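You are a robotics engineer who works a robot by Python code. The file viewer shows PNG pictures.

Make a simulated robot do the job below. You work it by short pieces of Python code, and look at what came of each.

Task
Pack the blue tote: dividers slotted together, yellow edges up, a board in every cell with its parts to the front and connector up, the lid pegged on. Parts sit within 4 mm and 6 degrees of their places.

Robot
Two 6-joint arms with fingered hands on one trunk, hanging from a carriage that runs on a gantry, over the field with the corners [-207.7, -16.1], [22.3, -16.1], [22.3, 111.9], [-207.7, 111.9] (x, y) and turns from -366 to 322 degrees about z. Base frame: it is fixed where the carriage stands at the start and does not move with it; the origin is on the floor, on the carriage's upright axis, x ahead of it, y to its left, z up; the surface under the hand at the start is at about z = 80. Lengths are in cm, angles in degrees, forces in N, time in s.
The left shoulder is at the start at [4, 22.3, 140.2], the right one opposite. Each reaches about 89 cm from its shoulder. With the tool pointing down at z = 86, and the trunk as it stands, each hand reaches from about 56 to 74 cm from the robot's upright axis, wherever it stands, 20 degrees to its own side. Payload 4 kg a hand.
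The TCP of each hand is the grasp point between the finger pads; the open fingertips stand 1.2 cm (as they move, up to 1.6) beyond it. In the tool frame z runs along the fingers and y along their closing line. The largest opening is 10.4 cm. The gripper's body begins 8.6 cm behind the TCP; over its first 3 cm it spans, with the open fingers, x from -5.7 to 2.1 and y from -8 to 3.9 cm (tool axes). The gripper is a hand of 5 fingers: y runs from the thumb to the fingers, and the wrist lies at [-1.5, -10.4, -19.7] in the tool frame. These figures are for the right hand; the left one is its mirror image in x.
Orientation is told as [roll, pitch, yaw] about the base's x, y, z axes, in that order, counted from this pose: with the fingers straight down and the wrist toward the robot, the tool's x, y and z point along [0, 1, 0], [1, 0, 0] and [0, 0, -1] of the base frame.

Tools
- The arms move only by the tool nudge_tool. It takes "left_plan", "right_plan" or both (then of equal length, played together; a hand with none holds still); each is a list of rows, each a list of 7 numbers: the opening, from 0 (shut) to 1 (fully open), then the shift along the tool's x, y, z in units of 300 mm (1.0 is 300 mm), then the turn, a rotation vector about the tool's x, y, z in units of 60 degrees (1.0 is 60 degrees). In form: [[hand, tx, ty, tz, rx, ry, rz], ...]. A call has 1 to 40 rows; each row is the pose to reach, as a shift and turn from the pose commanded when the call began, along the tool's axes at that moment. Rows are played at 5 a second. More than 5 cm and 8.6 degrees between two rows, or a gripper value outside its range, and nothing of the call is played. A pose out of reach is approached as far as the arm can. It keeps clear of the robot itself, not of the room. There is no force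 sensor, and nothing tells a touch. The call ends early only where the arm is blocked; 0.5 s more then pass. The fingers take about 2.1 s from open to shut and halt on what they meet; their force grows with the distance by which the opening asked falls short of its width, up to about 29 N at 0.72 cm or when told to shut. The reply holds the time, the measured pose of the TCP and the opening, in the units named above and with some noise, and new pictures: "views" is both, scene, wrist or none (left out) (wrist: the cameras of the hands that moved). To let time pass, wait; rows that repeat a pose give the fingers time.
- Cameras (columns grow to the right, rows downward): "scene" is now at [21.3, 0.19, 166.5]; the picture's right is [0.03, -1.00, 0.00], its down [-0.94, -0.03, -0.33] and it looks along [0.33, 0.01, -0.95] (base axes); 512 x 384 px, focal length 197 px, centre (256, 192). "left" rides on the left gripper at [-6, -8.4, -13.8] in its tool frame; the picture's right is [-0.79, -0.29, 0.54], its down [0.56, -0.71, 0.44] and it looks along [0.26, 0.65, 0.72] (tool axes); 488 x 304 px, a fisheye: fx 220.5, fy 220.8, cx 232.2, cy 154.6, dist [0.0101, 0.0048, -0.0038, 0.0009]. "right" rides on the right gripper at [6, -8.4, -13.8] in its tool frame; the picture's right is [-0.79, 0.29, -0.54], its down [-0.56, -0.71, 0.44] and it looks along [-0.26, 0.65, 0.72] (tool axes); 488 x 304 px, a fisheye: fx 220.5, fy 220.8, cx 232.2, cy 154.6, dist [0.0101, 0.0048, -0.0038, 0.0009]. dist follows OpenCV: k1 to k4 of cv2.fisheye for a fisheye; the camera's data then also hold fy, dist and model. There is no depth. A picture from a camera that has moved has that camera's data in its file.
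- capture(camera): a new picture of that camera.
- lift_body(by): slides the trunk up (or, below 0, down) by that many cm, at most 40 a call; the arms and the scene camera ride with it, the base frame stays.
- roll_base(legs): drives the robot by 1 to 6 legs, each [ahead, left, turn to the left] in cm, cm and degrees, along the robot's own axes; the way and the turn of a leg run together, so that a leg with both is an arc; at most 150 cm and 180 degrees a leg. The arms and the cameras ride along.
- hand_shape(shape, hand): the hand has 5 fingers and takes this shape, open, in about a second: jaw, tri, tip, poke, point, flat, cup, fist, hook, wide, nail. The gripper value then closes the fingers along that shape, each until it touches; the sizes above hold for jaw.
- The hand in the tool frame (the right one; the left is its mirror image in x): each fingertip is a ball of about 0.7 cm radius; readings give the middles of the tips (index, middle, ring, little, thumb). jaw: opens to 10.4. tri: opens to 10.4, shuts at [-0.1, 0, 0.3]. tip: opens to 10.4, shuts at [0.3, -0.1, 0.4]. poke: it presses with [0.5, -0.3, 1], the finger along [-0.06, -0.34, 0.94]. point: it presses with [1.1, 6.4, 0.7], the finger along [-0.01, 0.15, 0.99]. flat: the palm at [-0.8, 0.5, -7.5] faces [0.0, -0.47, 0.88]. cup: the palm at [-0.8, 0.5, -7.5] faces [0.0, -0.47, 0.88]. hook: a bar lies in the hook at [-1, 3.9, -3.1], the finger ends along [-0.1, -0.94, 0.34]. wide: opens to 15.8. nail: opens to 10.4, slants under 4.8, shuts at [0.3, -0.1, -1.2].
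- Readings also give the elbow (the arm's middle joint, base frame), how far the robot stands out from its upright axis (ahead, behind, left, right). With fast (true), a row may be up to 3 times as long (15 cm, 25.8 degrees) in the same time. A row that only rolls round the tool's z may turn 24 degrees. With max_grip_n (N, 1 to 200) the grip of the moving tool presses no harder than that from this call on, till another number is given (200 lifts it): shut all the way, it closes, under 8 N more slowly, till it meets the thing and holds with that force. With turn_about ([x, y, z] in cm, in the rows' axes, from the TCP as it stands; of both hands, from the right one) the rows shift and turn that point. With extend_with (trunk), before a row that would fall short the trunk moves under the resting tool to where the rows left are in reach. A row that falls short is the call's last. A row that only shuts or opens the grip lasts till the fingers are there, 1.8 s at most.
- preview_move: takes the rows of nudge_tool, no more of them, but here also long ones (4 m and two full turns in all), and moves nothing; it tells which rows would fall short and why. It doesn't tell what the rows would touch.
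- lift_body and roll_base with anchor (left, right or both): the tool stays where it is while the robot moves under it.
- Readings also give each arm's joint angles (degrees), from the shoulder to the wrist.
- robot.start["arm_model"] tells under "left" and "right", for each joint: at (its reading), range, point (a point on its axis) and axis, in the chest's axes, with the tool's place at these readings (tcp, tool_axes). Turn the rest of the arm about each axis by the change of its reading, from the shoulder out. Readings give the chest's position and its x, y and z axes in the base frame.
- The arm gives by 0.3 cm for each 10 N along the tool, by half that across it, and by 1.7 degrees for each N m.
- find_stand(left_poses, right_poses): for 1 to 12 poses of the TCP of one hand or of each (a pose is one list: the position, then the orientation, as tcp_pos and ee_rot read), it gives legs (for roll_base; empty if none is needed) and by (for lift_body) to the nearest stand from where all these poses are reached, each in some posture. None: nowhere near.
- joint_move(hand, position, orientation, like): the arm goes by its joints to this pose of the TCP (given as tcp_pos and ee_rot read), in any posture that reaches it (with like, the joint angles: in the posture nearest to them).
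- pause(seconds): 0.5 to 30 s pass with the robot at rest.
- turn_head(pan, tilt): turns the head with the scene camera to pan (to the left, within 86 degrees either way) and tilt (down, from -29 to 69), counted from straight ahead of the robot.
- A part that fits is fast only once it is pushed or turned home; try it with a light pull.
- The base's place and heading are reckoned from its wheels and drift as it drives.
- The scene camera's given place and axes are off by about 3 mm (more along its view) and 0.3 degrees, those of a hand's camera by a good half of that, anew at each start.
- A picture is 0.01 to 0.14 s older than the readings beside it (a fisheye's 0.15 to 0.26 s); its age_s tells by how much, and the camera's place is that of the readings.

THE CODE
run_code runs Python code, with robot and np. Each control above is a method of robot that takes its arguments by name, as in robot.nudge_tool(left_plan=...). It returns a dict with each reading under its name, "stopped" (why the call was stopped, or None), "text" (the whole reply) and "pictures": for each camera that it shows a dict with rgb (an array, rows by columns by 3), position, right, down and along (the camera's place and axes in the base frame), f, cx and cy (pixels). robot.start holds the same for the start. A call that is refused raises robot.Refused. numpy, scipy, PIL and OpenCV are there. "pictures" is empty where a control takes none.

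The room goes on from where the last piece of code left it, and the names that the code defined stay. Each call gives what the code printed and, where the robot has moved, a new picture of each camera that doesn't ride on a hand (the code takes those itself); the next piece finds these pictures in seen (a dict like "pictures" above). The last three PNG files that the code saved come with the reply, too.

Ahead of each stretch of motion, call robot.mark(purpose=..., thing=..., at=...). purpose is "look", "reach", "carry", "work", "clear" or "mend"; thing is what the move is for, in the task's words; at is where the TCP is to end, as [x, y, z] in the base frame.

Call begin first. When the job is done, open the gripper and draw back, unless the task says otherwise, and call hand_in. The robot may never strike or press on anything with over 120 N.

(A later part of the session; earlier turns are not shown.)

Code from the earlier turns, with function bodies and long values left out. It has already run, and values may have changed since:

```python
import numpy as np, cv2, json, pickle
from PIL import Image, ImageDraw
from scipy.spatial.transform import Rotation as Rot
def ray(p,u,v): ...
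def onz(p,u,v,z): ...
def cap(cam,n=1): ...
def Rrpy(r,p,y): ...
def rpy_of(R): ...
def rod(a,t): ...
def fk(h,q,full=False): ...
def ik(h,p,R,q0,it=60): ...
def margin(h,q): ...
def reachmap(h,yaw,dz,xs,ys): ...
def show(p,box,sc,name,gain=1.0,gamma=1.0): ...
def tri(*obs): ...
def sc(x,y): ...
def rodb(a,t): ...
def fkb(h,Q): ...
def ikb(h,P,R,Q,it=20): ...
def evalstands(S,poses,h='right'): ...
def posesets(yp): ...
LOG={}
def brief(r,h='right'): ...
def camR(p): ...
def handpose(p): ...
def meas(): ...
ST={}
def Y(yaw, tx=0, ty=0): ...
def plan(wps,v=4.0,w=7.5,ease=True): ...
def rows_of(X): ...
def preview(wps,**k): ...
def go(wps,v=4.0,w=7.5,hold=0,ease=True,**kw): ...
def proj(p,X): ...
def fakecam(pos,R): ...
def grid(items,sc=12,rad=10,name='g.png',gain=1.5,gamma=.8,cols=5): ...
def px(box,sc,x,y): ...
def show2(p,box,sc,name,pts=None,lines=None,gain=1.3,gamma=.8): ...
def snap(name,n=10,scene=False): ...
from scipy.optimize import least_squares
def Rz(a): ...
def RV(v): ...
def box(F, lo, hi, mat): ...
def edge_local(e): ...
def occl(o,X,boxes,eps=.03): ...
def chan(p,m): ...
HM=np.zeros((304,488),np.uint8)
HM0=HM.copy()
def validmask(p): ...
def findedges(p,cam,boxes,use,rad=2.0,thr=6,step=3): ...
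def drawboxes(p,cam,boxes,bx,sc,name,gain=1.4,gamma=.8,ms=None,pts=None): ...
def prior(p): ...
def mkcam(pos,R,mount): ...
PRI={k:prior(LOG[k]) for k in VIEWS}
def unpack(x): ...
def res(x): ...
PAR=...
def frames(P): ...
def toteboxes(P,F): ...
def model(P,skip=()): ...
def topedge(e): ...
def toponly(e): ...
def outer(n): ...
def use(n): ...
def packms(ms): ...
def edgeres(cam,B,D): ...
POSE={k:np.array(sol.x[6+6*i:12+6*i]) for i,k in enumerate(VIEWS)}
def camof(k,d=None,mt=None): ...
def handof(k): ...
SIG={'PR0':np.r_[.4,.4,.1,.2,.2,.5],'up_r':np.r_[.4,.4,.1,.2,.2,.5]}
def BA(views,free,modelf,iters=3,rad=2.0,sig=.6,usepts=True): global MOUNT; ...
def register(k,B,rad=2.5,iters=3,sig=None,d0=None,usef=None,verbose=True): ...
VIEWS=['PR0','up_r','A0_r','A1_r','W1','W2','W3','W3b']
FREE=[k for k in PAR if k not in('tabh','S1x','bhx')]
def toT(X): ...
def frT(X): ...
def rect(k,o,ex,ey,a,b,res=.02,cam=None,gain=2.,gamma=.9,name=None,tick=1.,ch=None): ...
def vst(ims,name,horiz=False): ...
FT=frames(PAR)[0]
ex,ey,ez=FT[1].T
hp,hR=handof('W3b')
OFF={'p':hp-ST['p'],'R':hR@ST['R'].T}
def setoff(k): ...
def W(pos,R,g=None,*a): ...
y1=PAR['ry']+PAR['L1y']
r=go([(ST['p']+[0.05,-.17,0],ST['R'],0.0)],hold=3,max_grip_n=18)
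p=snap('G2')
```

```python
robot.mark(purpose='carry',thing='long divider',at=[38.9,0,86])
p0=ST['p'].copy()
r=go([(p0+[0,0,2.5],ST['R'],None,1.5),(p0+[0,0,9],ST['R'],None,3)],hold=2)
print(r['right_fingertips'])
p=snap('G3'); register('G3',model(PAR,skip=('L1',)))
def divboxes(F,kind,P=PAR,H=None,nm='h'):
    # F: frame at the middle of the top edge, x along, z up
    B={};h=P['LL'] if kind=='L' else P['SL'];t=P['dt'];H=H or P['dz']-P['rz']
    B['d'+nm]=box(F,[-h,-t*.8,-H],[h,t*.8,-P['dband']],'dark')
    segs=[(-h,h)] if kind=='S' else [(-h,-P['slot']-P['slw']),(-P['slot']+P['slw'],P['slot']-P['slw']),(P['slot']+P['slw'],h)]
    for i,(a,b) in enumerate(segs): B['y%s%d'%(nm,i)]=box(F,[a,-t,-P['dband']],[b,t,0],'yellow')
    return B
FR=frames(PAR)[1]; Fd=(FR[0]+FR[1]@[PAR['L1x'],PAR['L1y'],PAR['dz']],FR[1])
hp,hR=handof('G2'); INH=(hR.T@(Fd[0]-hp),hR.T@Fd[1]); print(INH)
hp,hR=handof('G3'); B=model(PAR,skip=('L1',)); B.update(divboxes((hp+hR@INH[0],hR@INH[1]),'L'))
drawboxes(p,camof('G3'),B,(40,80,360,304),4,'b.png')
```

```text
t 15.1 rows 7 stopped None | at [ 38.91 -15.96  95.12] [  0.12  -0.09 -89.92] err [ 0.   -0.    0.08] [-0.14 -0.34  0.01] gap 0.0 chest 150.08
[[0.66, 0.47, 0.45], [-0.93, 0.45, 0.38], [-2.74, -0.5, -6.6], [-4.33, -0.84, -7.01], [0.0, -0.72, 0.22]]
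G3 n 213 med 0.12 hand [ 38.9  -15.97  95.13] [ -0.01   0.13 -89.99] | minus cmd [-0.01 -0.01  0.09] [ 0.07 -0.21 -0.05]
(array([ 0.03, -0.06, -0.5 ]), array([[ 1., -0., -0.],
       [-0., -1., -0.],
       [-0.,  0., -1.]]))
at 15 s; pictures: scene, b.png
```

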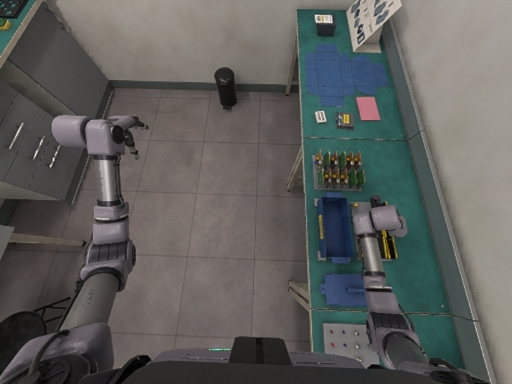

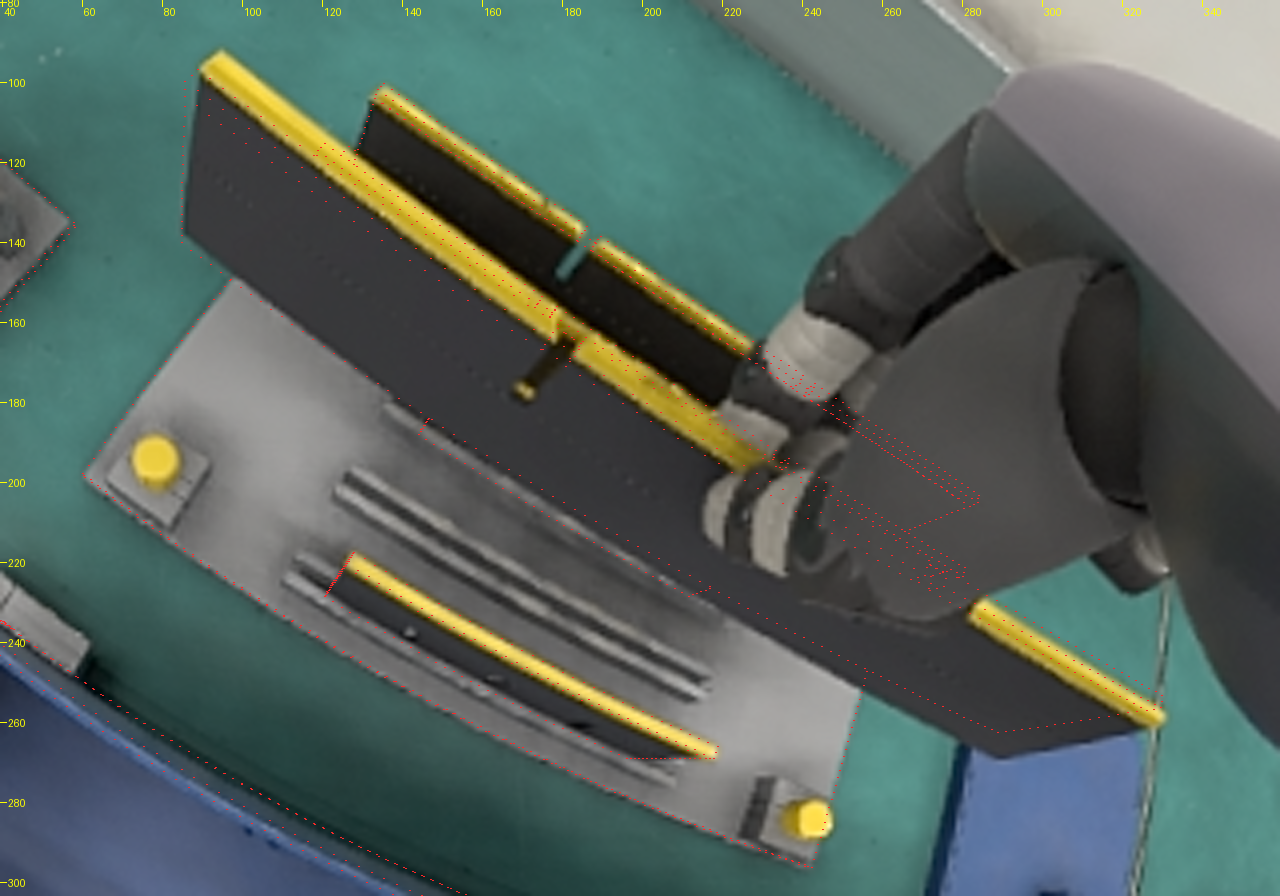

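```python
HMs=np.zeros((304,488),np.uint8)
cv2.fillPoly(HMs,[np.array([(215,182),(220,168),(238,143),(250,133),(284,100),(295,90),(330,90),(420,125),(488,110),(488,304),(382,304),(375,286),(345,262),(330,232),(310,229),(300,226),(285,236),(272,241),(250,237),(230,228),(216,223),(211,208),(214,196)])],1)
def validmask(p):
    if 'vm' not in p:
        yy,xx=np.mgrid[:304,:488]; v=(np.hypot(xx-232.2,yy-154.6)<240)&(xx>3)&(xx<484)&(yy>3)&(yy<300); g=p.get('gap',10)
        p['vm']=v&((HM0 if g>4 else (HM|HMs) if g>.5 else HMs)==0)
    return p['vm']
for k in('G2','G3'): LOG[k].pop('vm',None)
def use(n):
    if n[0]=='y': return True
    if n in('tF','tB','tR','tL'): return outer(n)
    if n in('tabR','tabL'): return toponly
    if n in('rack','brack'): return toponly
    if n in ('dL1','dh'): return lambda e: not toponly(e)
    return False
SKIP={'G2':(),'G3':('L1',)}
def heldF(k,inh=None):
    inh=inh or INH; hp,hR=handof(k); return hp+hR@inh[0],hR@inh[1]
def fitheld(k,kind,inh0,pts=None,rad=3,iters=4,sig=(.15,.05,.15,3,3,3),extra=None,bf=None):
    cam=camof(k); d=np.zeros(6); bf=bf or (lambda F:divboxes(F,kind))
    piv=np.array([0,0,-.9])
    def mk(d):
        R=inh0[1]@RV(d[3:]); return inh0[0]+inh0[1]@(d[:3]+piv)-R@piv,R
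    if pts:
        def res(d):
            F=heldF(k,mk(d)); return np.r_[d/sig,np.concatenate([(proj(cam,F[0]+F[1]@np.array(a))[0]-b)/.7 for a,b in pts])]
        d=least_squares(res,d).x
    for it in range(iters):
        B=bf(heldF(k,mk(d))); names_=set(B); B2=dict(extra or {}); B2.update(B)
        D=packms(findedges(LOG[k],cam,B2,lambda n:n in names_ and use(n),rad=rad if it<iters-1 else 1.5,thr=5))
        def res(d):
            e=edgeres(cam,bf(heldF(k,mk(d))),D); return np.r_[d/sig,e/.6/(1+(e/.5)**2)**.25]
        s=least_squares(res,d); d=s.x
    e=edgeres(cam,bf(heldF(k,mk(d))),D)
    print('held: n',len(e),'med %.2f'%np.median(np.abs(e)),'d',d,'+-',np.sqrt(np.diag(np.linalg.inv(s.jac.T@s.jac))))
    return mk(d)
def model(P,skip=()):
    FT,FR,FB=frames(P); B=toteboxes(P,FT)
    B['rack']=box(FR,[-P['rhx'],-P['rhy'],P['rz']-.4],[P['rhx'],P['rhy'],P['rz']],'gray')
    B['brack']=box(FB,[-P['bhx'],-P['bhy'],P['rz']-.4],[P['bhx'],P['bhy'],P['rz']],'gray')
    for k in('L1','L2','L3','S1','S2'):
        if k not in skip: B.update(divboxes((FR[0]+FR[1]@[P[k+'x'],P[k+'y'],P['dz']],FR[1]),k[0],P,H=P['H'],nm=k))
    return B
PAR['H']=5.95
VIEWS=['PR0','A1_r','W1','W2','W3b','G1','G3']
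FREE=[k for k in PAR if k not in('tabh','S1x','bhx','tx')]
BA(VIEWS,FREE,lambda P,k:model(P,SKIP.get(k,())+(('L2','S2') if k=='G3' else ())),iters=2,rad=1.5)
def divboxes(F,kind,P=PAR,H=None,nm='h',_f=divboxes): return _f(F,kind,P,H or P['H'],nm)
register('G2',model(PAR,skip=('L1',)))
FR=frames(PAR)[1]; Fd=(FR[0]+FR[1]@[PAR['L1x'],PAR['L1y'],PAR['dz']],FR[1])
hp,hR=handof('G2'); INH0=(hR.T@(Fd[0]-hp),hR.T@Fd[1]); print(INH0[0])
fitheld('G2','L',INH0,extra=model(PAR,skip=('L1',)))
L_,H_=PAR['LL'],PAR['H']
INH=fitheld('G3','L',INH0,pts=[([L_,0,0],(92.5,94)),([L_,.15,-H_],(85.2,137.5)),([-L_,0,-.2],(330.7,258.7)),([-L_,.15,-H_],(289.5,268.7))],rad=2)
drawboxes(p,camof('G3'),divboxes(heldF('G3'),'L'),(40,80,360,304),4,'b.png')
```

```text
{'PR0': (299, 0.16), 'A1_r': (52, 0.07), 'W1': (138, 0.13), 'W2': (280, 0.09), 'W3b': (426, 0.1), 'G1': (417, 0.09), 'G3': (179, 0.09)}
mount [ 0.02 -0.01  0.   -0.09 -0.12  0.08] +- [0.09 0.09 0.16 0.12 0.12 0.14]
PR0 [ 0.05  0.17 -0.01  0.02  0.14 -0.  ]
A1_r [ 0.01  0.03 -0.02  0.07  0.02  0.01]
W1 [-0.04 -0.05  0.03 -0.09 -0.   -0.  ]
W2 [ 0.1   0.2   0.19 -0.2  -0.12  0.93]
W3b [ 0.04  0.   -0.01 -0.03 -0.05 -0.08]
G1 [-0.03 -0.01 -0.02  0.06 -0.03  0.02]
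G3 [ 0.    0.    0.01  0.01 -0.02 -0.04]
ty -0.06(0.09), tyaw 0.07(0.21), Lx 13.62(0.10), Ly 6.01(0.05), zr 88.51(0.24), tabx 2.19(0.02), taby 3.55(0.04), rx 38.95(0.10), ry -19.11(0.12), ryaw 0.09(0.19), rhx 14.01(0.08), rhy 7.82(0.04), rz 80.54(0.22), dt 0.16(0.00), dband 0.51(0.01), dz 86.56(0.20), LL 13.07(0.07), SL 5.59(0.04), L1x -0.03(0.03), L1y 3.22(0.04), L2x -0.09(0.04), L2y -3.18(0.04), L3x -0.13(0.04), L3y -6.38(0.05), S1y 6.46(0.05), S2x 0.02(0.04), S2y 0.02(0.03), slot 4.56(0.04), slw 0.27(0.01), bx 68.86(0.20), by -5.52(0.14), byaw 0.11(0.25), bhy 12.22(0.06), H 6.08(1.00)
G2 n 307 med 0.11 hand [ 38.9  -15.94  85.97] [  0.01  -0.19 -90.04] | minus cmd [-0.    0.01 -0.07] [-0.24 -0.24 -0.11]
[ 0.01 -0.05 -0.59]
held: n 178 med 0.10 d [-0.02  0.08  0.11 -0.   -0.42 -0.1 ] +- [0.03 0.02 0.03 0.16 0.17 0.1 ]
held: n 231 med 0.10 d [-0.01  0.04  0.15  3.37 -0.31 -2.16] +- [0.03 0.02 0.03 0.13 0.15 0.1 ]
at 15 s; pictures: b.png
```

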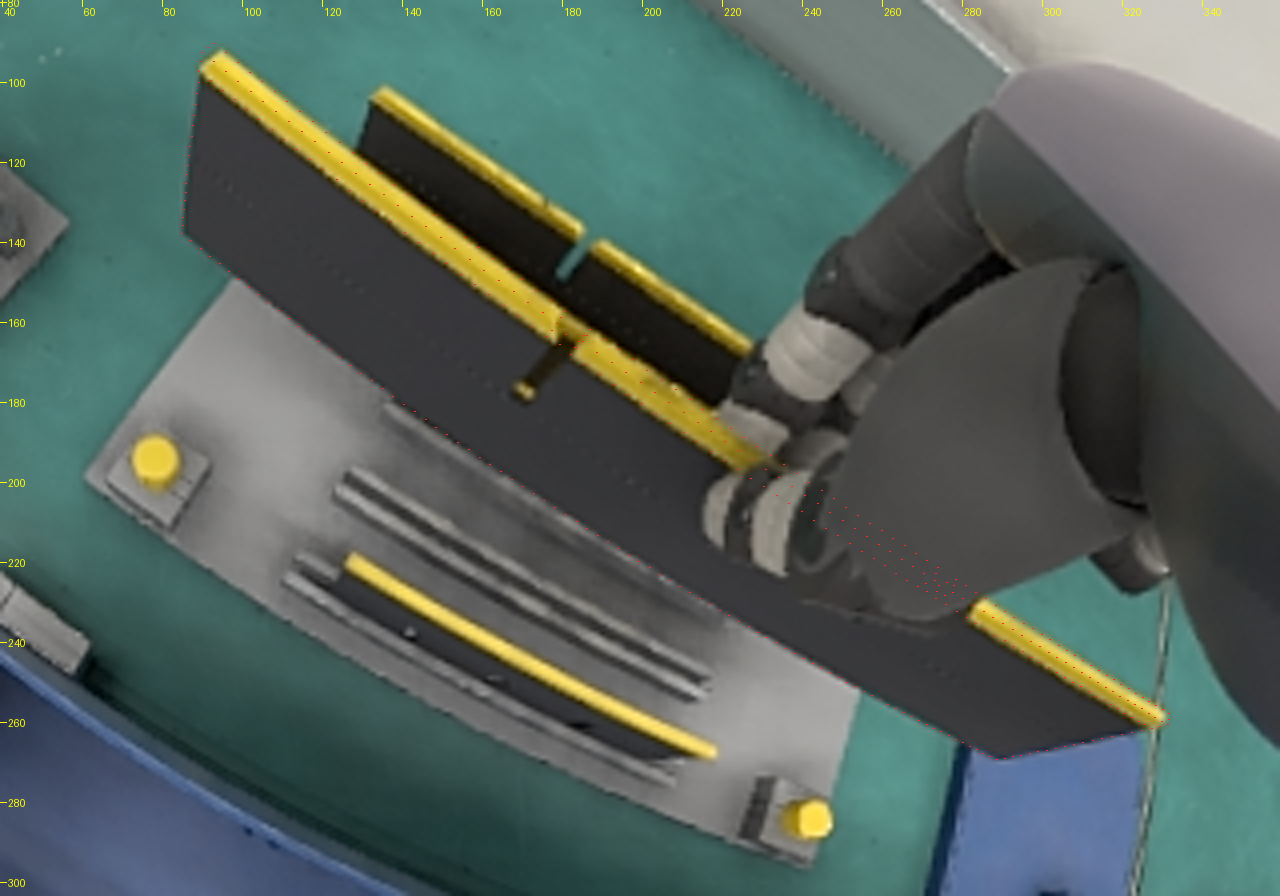

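```python
PAR['H']=6.02
INH=fitheld('G3','L',INH,rad=1.5,iters=2,sig=(.1,.03,.1,3,3,3))
def handfor(pos,R,inh=None):
    inh=inh or INH; Rh=R@inh[1].T; return np.array(pos)-Rh@inh[0],Rh
def TF(x,y,z,yaw=0): return frT([x,y,z]),Rz(PAR['tyaw']+yaw)
OFF['p']=np.array([0,0,0.]); OFF['R']=handof('G3')[1]@LOG['G3']['cmd'][1].T
tp,tR=handfor(*TF(0,0,95.2)); print(tp,rpy_of(tR))
r=go([W((ST['p']+tp)/2+[0,0,.6],Rot.from_matrix([tR,ST['R']]).mean().as_matrix()),W(tp,tR)],v=3.5,hold=2)
p=snap('T1',scene=True)
def scene_with(k,skip,kind=None):
    B=model(PAR,skip=skip)
    return B
B=model(PAR,skip=('L1',)); PRI['T1']=prior(p); POSE['T1']=np.zeros(6)
B.update(divboxes(heldF('T1'),'L'))
register('T1',B,usef=lambda n: False if n[1:2]=='h' else use(n))
INH=fitheld('T1','L',INH,rad=2,iters=3,sig=(.05,.03,.05,1,1,1))
def report(k,kind):
    F=heldF(k); h=PAR['LL'] if kind=='L' else PAR['SL']
    for nm,a in(('top mid',[0,0,0]),('bot +',[h,0,-PAR['H']]),('bot -',[-h,0,-PAR['H']])): print(nm,toT(F[0]+F[1]@np.array(a)),end='  ')
    print('rot',Rot.from_matrix(frames(PAR)[0][1].T@F[1]).as_euler('xyz',degrees=True))
report('T1','L')
B=model(PAR,skip=('L1',));B.update(divboxes(heldF('T1'),'L'))
drawboxes(p,camof('T1'),B,(40,80,360,304),4,'b.png',gain=1.8)
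```

```text
held: n 231 med 0.10 d [-0.01  0.   -0.    0.28 -0.04  0.03] +- [0.03 0.02 0.02 0.12 0.15 0.1 ]
[38.9  -0.15 94.46] [ -0.4   -3.83 -87.91]
t 16.8 rows 8 stopped None | at [38.88 -0.48 94.03] [ -0.41  -3.4  -88.  ] err [-0.03 -0.33 -0.44] [ 0.28 -0.21 -0.15] gap 0.0 chest 150.08
T1 n 261 med 0.18 hand [38.88 -0.35 94.2 ] [ -0.5   -3.76 -88.14] | minus cmd [-0.03 -0.2  -0.26] [-0.09 -0.14 -0.29]
held: n 194 med 0.06 d [-0.01  0.   -0.    0.4  -0.05 -0.22] +- [0.02 0.02 0.02 0.13 0.14 0.1 ]
top mid [-0.04 -0.21 94.93]  bot + [13.03 -0.26 88.9 ]  bot - [-13.11  -0.05  88.92]  rot [ 0.47  0.05 -0.45]
at 17 s; pictures: scene, b.png
```

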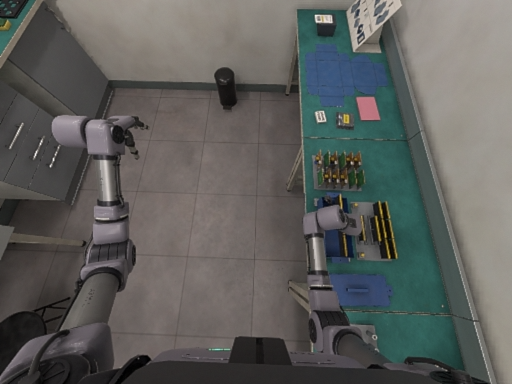

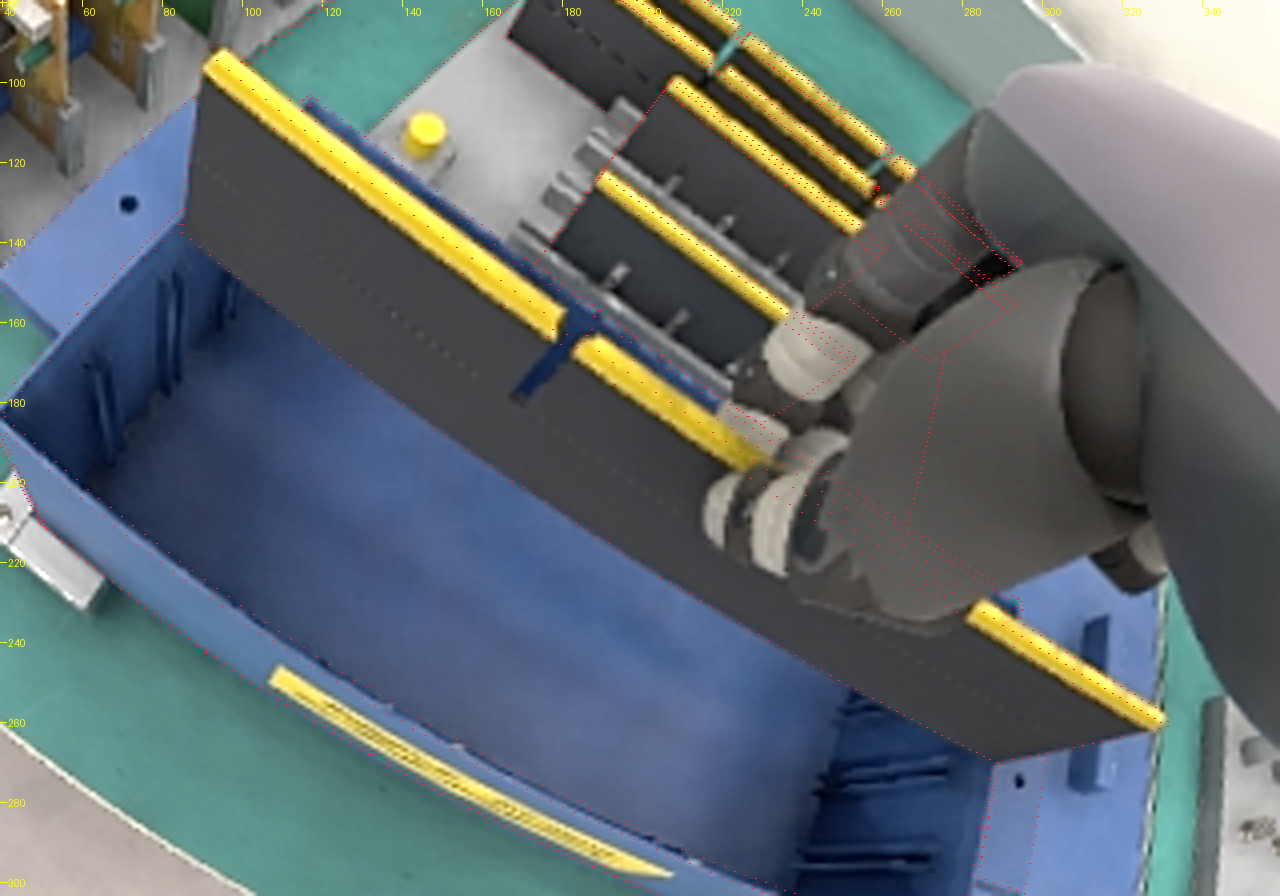

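```python
FT=frames(PAR)[0]; ex,ey,ez=FT[1].T
vst([rect('T1',frT([PAR['Lx']-.6,0,0]),-ey,ez,(-5,5),(80,91),res=.015,gain=2.4)[0],rect('T1',frT([-PAR['Lx']+.6,0,0]),-ey,ez,(-5,5),(80,91),res=.015,gain=2.4)[0]],'a.png',True)
vst([rect('T1',frT([0,0,PAR['zr']]),ex,ey,(10,17),(-4,7),res=.015,gain=1.8)[0],rect('T1',frT([0,0,PAR['zr']]),ex,ey,(-17,-10),(-4,7),res=.015,gain=1.8)[0]],'b.png',True)
```

```text
at 17 s; pictures: a.png, b.png
```

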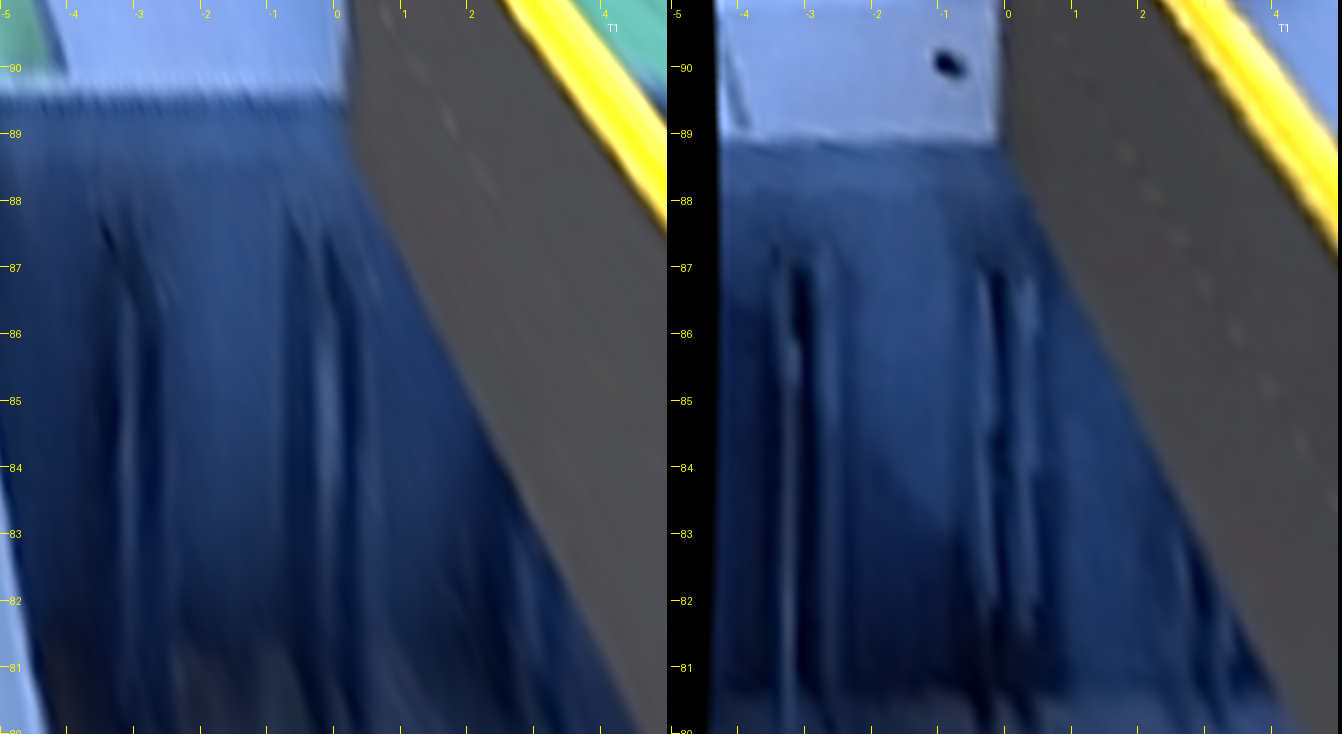

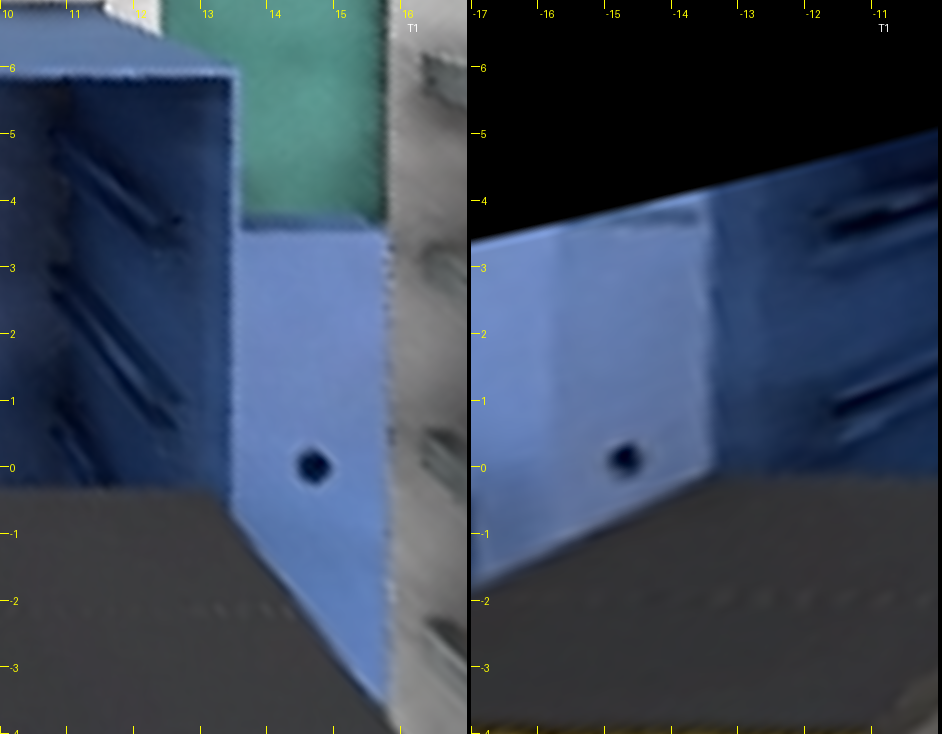

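```python
def look(k,kind,skip,extra=None,draw=None,sig=(.05,.03,.05,1,1,1),rad=2):
    global INH
    p=snap(k,n=6); PRI[k]=prior(p); POSE[k]=np.zeros(6)
    B=model(PAR,skip=skip); B.update(extra or {}); B0=dict(B); B.update(divboxes(heldF(k),kind))
    register(k,B,usef=lambda n: False if n[1:2]=='h' else use(n))
    INH=fitheld(k,kind,INH,rad=rad,iters=3,sig=sig,extra=B0); report(k,kind); setoff(k)
    if draw:
        B0.update(divboxes(heldF(k),kind)); drawboxes(p,camof(k),B0,(40,80,360,304),4,draw,gain=1.8)
setoff('T1')
tp,tR=handfor(*TF(0,0.04,93.7))
r=go([W(tp+[0,0,.7],tR),W(tp,tR)],v=.8,hold=2)
look('T2','L',('L1',),draw='b.png')
vst([rect('T2',frT([PAR['Lx']-.6,0,0]),-ey,ez,(-5,5),(80,91),res=.015,gain=2.4)[0],rect('T2',frT([-PAR['Lx']+.6,0,0]),-ey,ez,(-5,5),(80,91),res=.015,gain=2.4)[0]],'a.png',True)
```

```text
t 17.9 rows 5 stopped None | at [38.93  0.05 92.85] [ -0.34  -3.91 -87.41] err [-0.   -0.04 -0.38] [ 0.23 -0.25 -0.01] gap 0.0 chest 150.08
T2 n 270 med 0.17 hand [38.85  0.08 92.93] [ -0.48  -4.19 -87.59] | minus cmd [-0.09 -0.01 -0.3 ] [-0.05 -0.13 -0.19]
held: n 188 med 0.06 d [-0.   -0.    0.    0.03 -0.06  0.01] +- [0.02 0.02 0.02 0.13 0.15 0.11]
top mid [-0.06  0.23 93.66]  bot + [13.01  0.26 87.66]  bot - [-13.13   0.21  87.63]  rot [ 0.08 -0.05  0.1 ]
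at 18 s; pictures: scene, b.png, a.png
```

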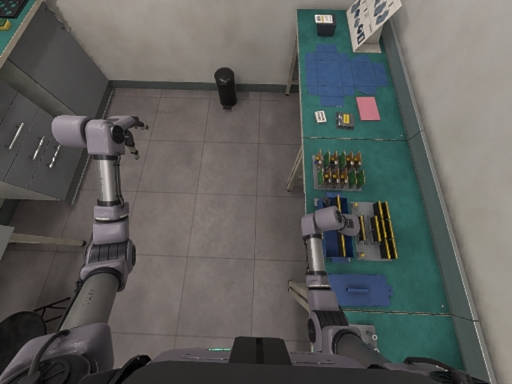

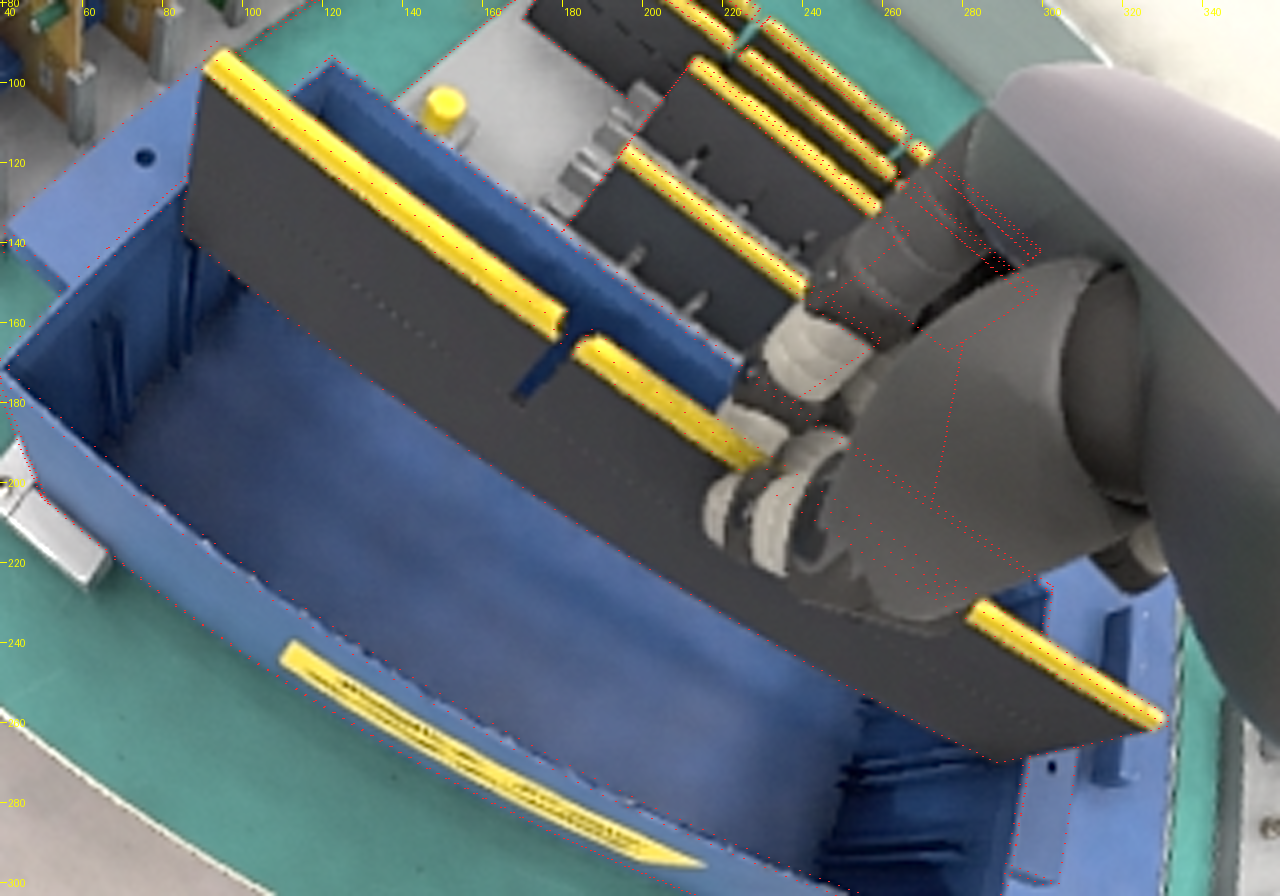

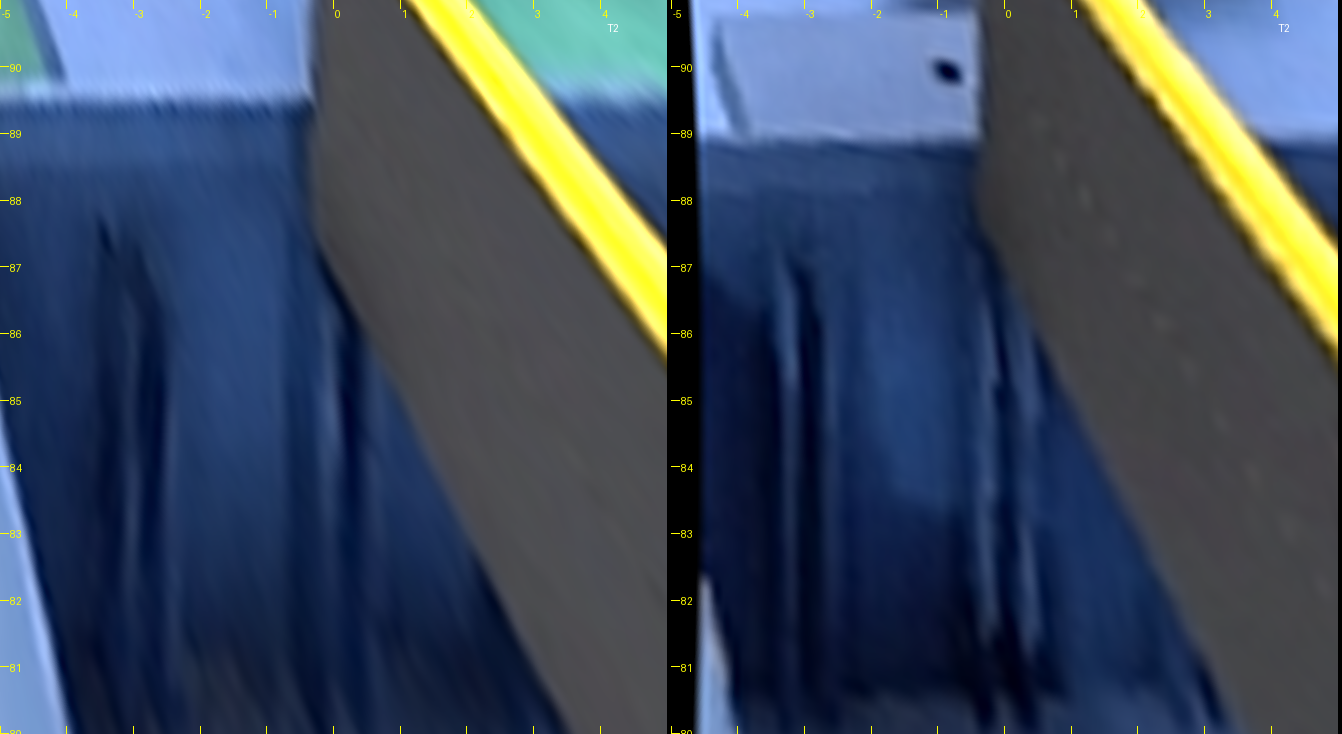

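```python
p0=ST['p'].copy()
r=go([(p0+[0.04,-.2,-.2],ST['R'],None,.3),(p0+[0.04,-.2,-2.2],ST['R'],None,.7)],hold=2,ease=False)
look('T3','L',('L1',),draw='b.png')
vst([rect('T3',frT([PAR['Lx']-.6,0,0]),-ey,ez,(-5,5),(80,91),res=.015,gain=2.4)[0],rect('T3',frT([-PAR['Lx']+.6,0,0]),-ey,ez,(-5,5),(80,91),res=.015,gain=2.4)[0]],'a.png',True)
```

```text
t 19.2 rows 6 stopped None | at [38.72 -0.35 90.88] [ -0.38  -4.07 -87.58] err [-0.26 -0.25 -0.15] [ 0.07 -0.22 -0.18] gap 0.0 chest 150.09
T3 n 289 med 0.21 hand [38.6  -0.23 90.76] [ -0.53  -4.44 -87.57] | minus cmd [-0.38 -0.12 -0.28] [-0.3  -0.08 -0.17]
held: n 35 med 0.61 d [-0.01  0.01  0.01  0.33 -2.75 -0.53] +- [0.03 0.03 0.04 0.48 0.44 0.21]
top mid [-0.38 -0.08 91.49]  bot + [12.97 -0.16 86.11]  bot - [-13.14   0.03  84.85]  rot [ 0.17 -2.75 -0.4 ]
at 19 s; pictures: scene, b.png, a.png
```

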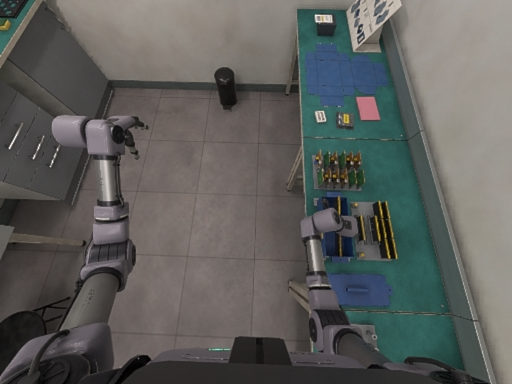

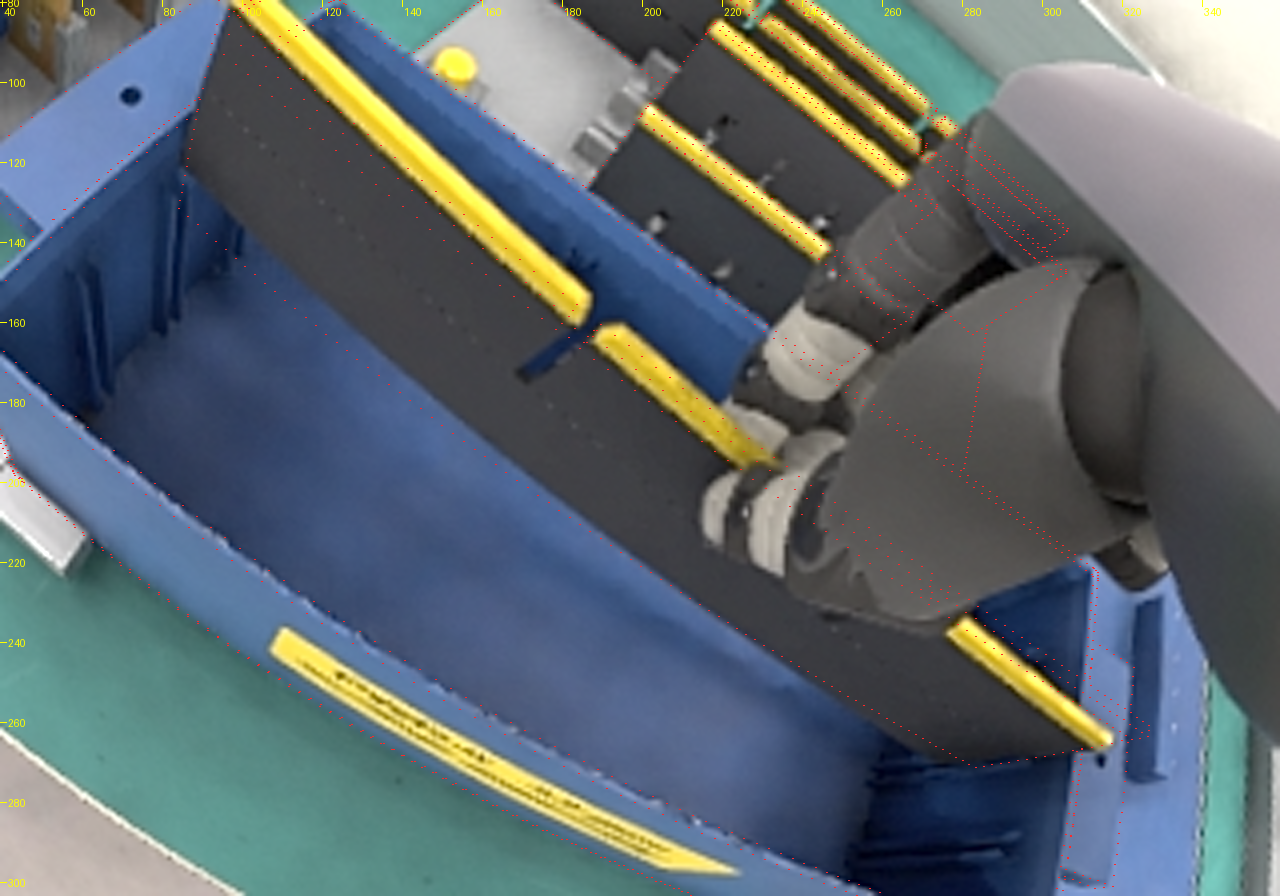

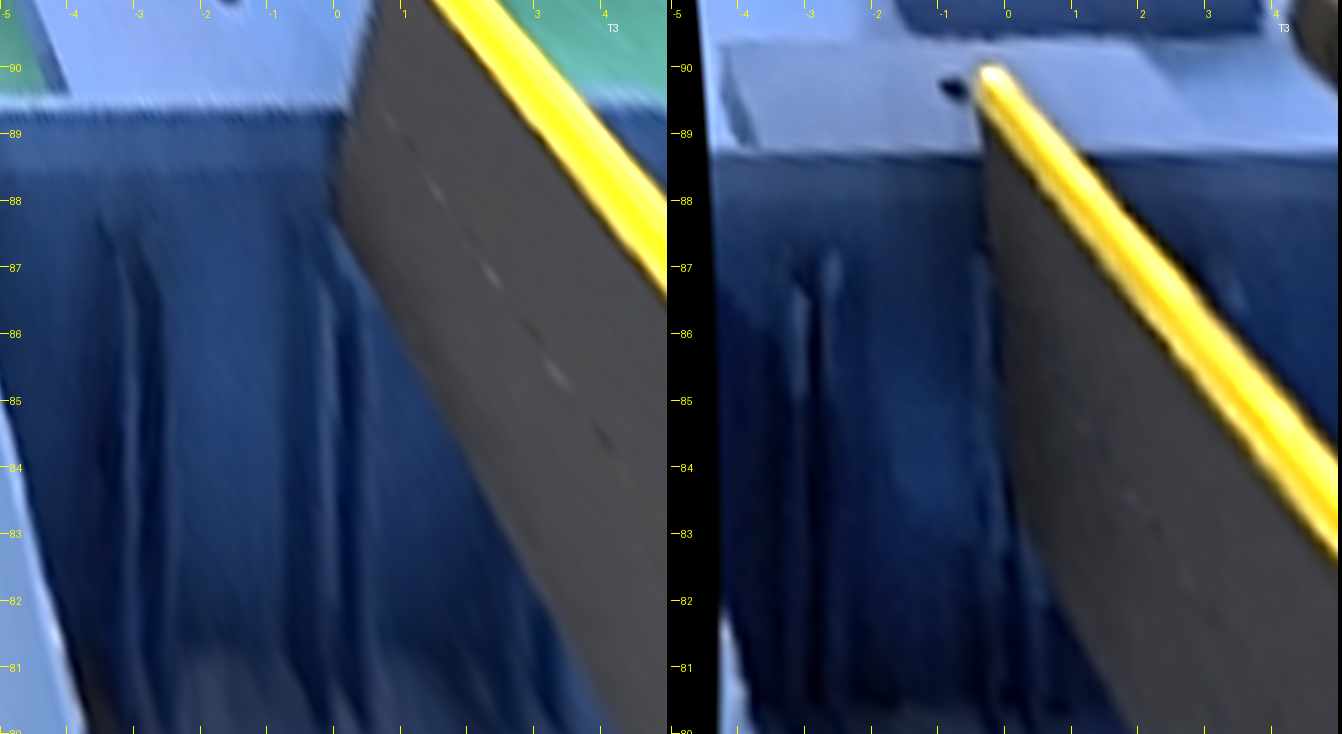

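```python
show(LOG['T3'],(60,55,130,180),9,'a.png',2.0,.8); show(LOG['T3'],(245,225,330,304),10,'c.png',2.4,.8)
L_,H_=PAR['LL'],PAR['H']
INH=fitheld('T3','L',INH,pts=[([L_,.15,-H_],(85.3,121.5)),([-L_,0,-.2],(317,264)),([-L_,.15,-H_],(282.5,270.5)),([4.56,.15,-3],(169,173.5))],rad=2,sig=(.2,.05,.2,5,15,5))
report('T3','L'); print(INH[0],Rot.from_matrix(INH0[1].T@INH[1]).as_euler('xyz',degrees=True))
drawboxes(LOG['T3'],camof('T3'),divboxes(heldF('T3'),'L'),(40,60,360,304),4,'b.png',gain=1.8)
```

```text
held: n 197 med 0.05 d [-0.    0.02  0.07 -1.35 -4.77 -0.5 ] +- [0.02 0.02 0.03 0.14 0.16 0.12]
top mid [-0.45 -0.04 91.55]  bot + [13.29 -0.36 87.3 ]  bot - [-12.62   0.03  83.87]  rot [-1.14 -7.52 -0.86]
[-0.16 -0.08 -0.8 ] [ 3.18 -7.81 -3.91]
at 19 s; pictures: a.png, c.png, b.png
```

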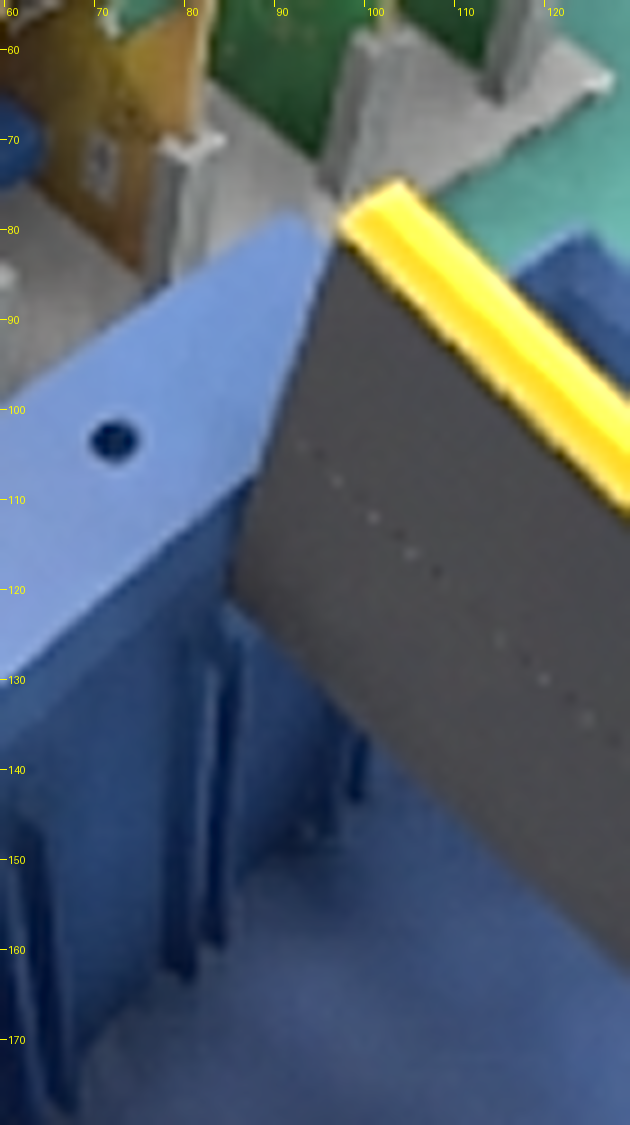

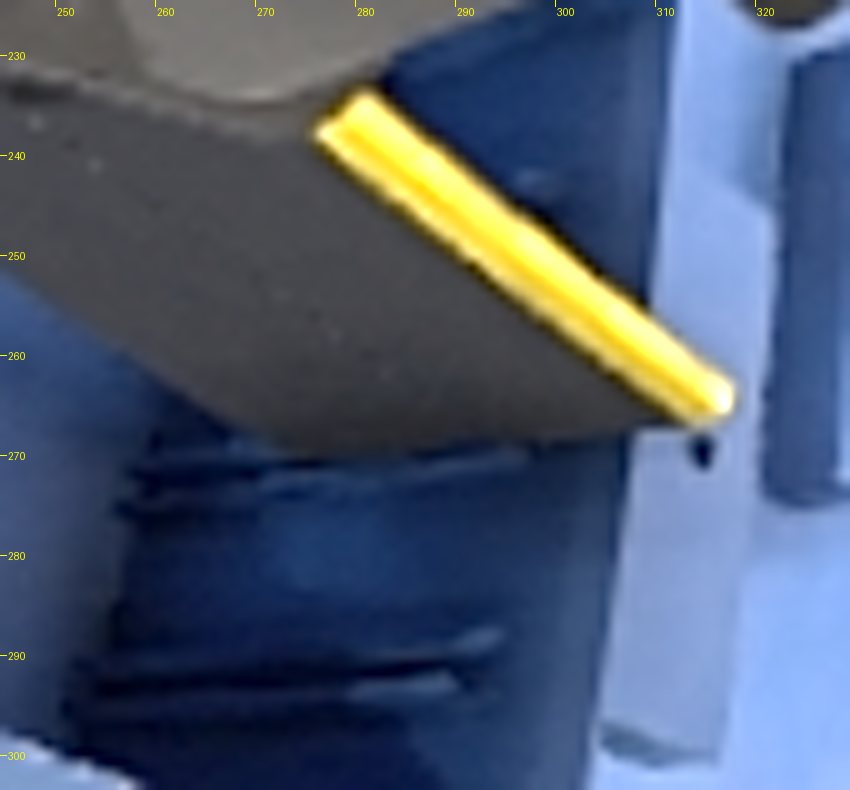

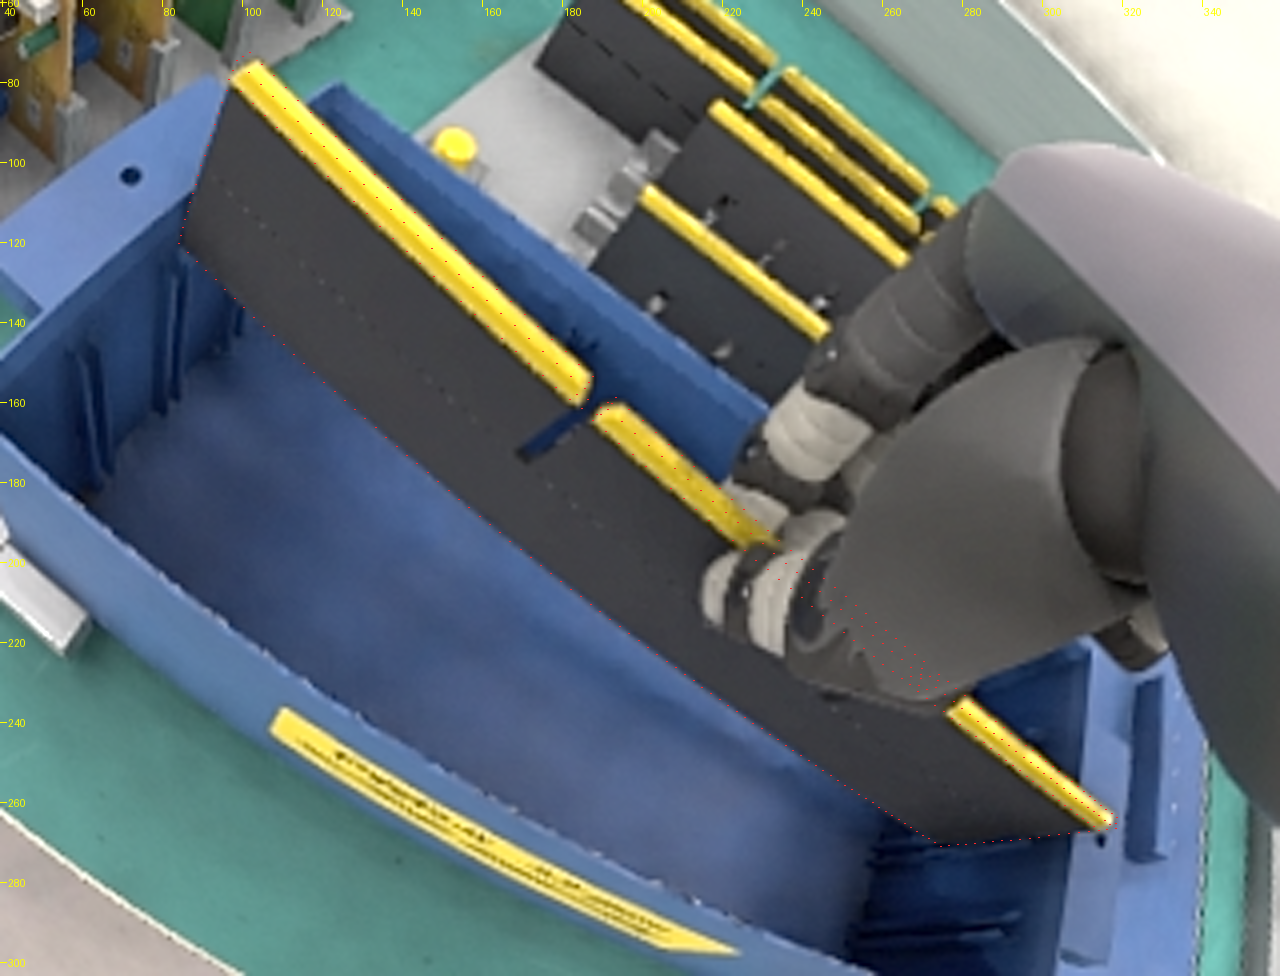

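```python
robot.mark(purpose='mend',thing='long divider',at=[38.9,0,86])
def TFp(x,y,z,rx=0,ry=0,rz=0): return frT([x,y,z]),Rz(PAR['tyaw'])@Rot.from_euler('xyz',[rx,ry,rz],degrees=True).as_matrix()
OFF['p']=np.array([-.15,-.08,-.25]); OFF['R']=handof('T3')[1]@LOG['T3']['cmd'][1].T
tp,tR=handfor(*TFp(-.55,0.03,91.85,0,-7.8,0)); print(tp-handof('T3')[0], W(tp,tR)[0]-ST['p'])
wp=W(tp,tR)
r=go([((ST['p']+wp[0])/2+[0,0,.15],ST['R'],None,.3),(wp[0],wp[1],None,.3)],hold=2,ease=False)
look('T4','L',('L1',),draw='b.png',sig=(.1,.05,.1,2,2,2),rad=3)
vst([rect('T4',frT([12.8,0,0]),-ey,ez,(-5,5),(80,91),res=.015,gain=2.4)[0],rect('T4',frT([-12.8,0,0]),-ey,ez,(-5,5),(80,91),res=.015,gain=2.4)[0]],'a.png',True)
```

```text
[-0.09  0.08  0.3 ] [-0.32  0.04  0.27]
t 20.2 rows 4 stopped None | at [38.56 -0.3  90.97] [ -0.04  -3.06 -86.61] err [-0.09 -0.23 -0.33] [-0.03 -0.22 -0.19] gap 0.0 chest 150.08
T4 n 276 med 0.18 hand [38.61 -0.14 90.97] [  0.32  -3.41 -86.57] | minus cmd [-0.04 -0.07 -0.33] [-0.35 -0.59 -0.14]
held: n 198 med 0.05 d [ 0.02  0.   -0.06 -0.13  4.36 -0.05] +- [0.03 0.02 0.03 0.13 0.17 0.12]
top mid [-0.35  0.05 91.72]  bot + [13.1   0.03 86.62]  bot - [-12.97   0.03  84.82]  rot [-0.18 -3.95 -0.02]
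at 20 s; pictures: scene, b.png, a.png
```

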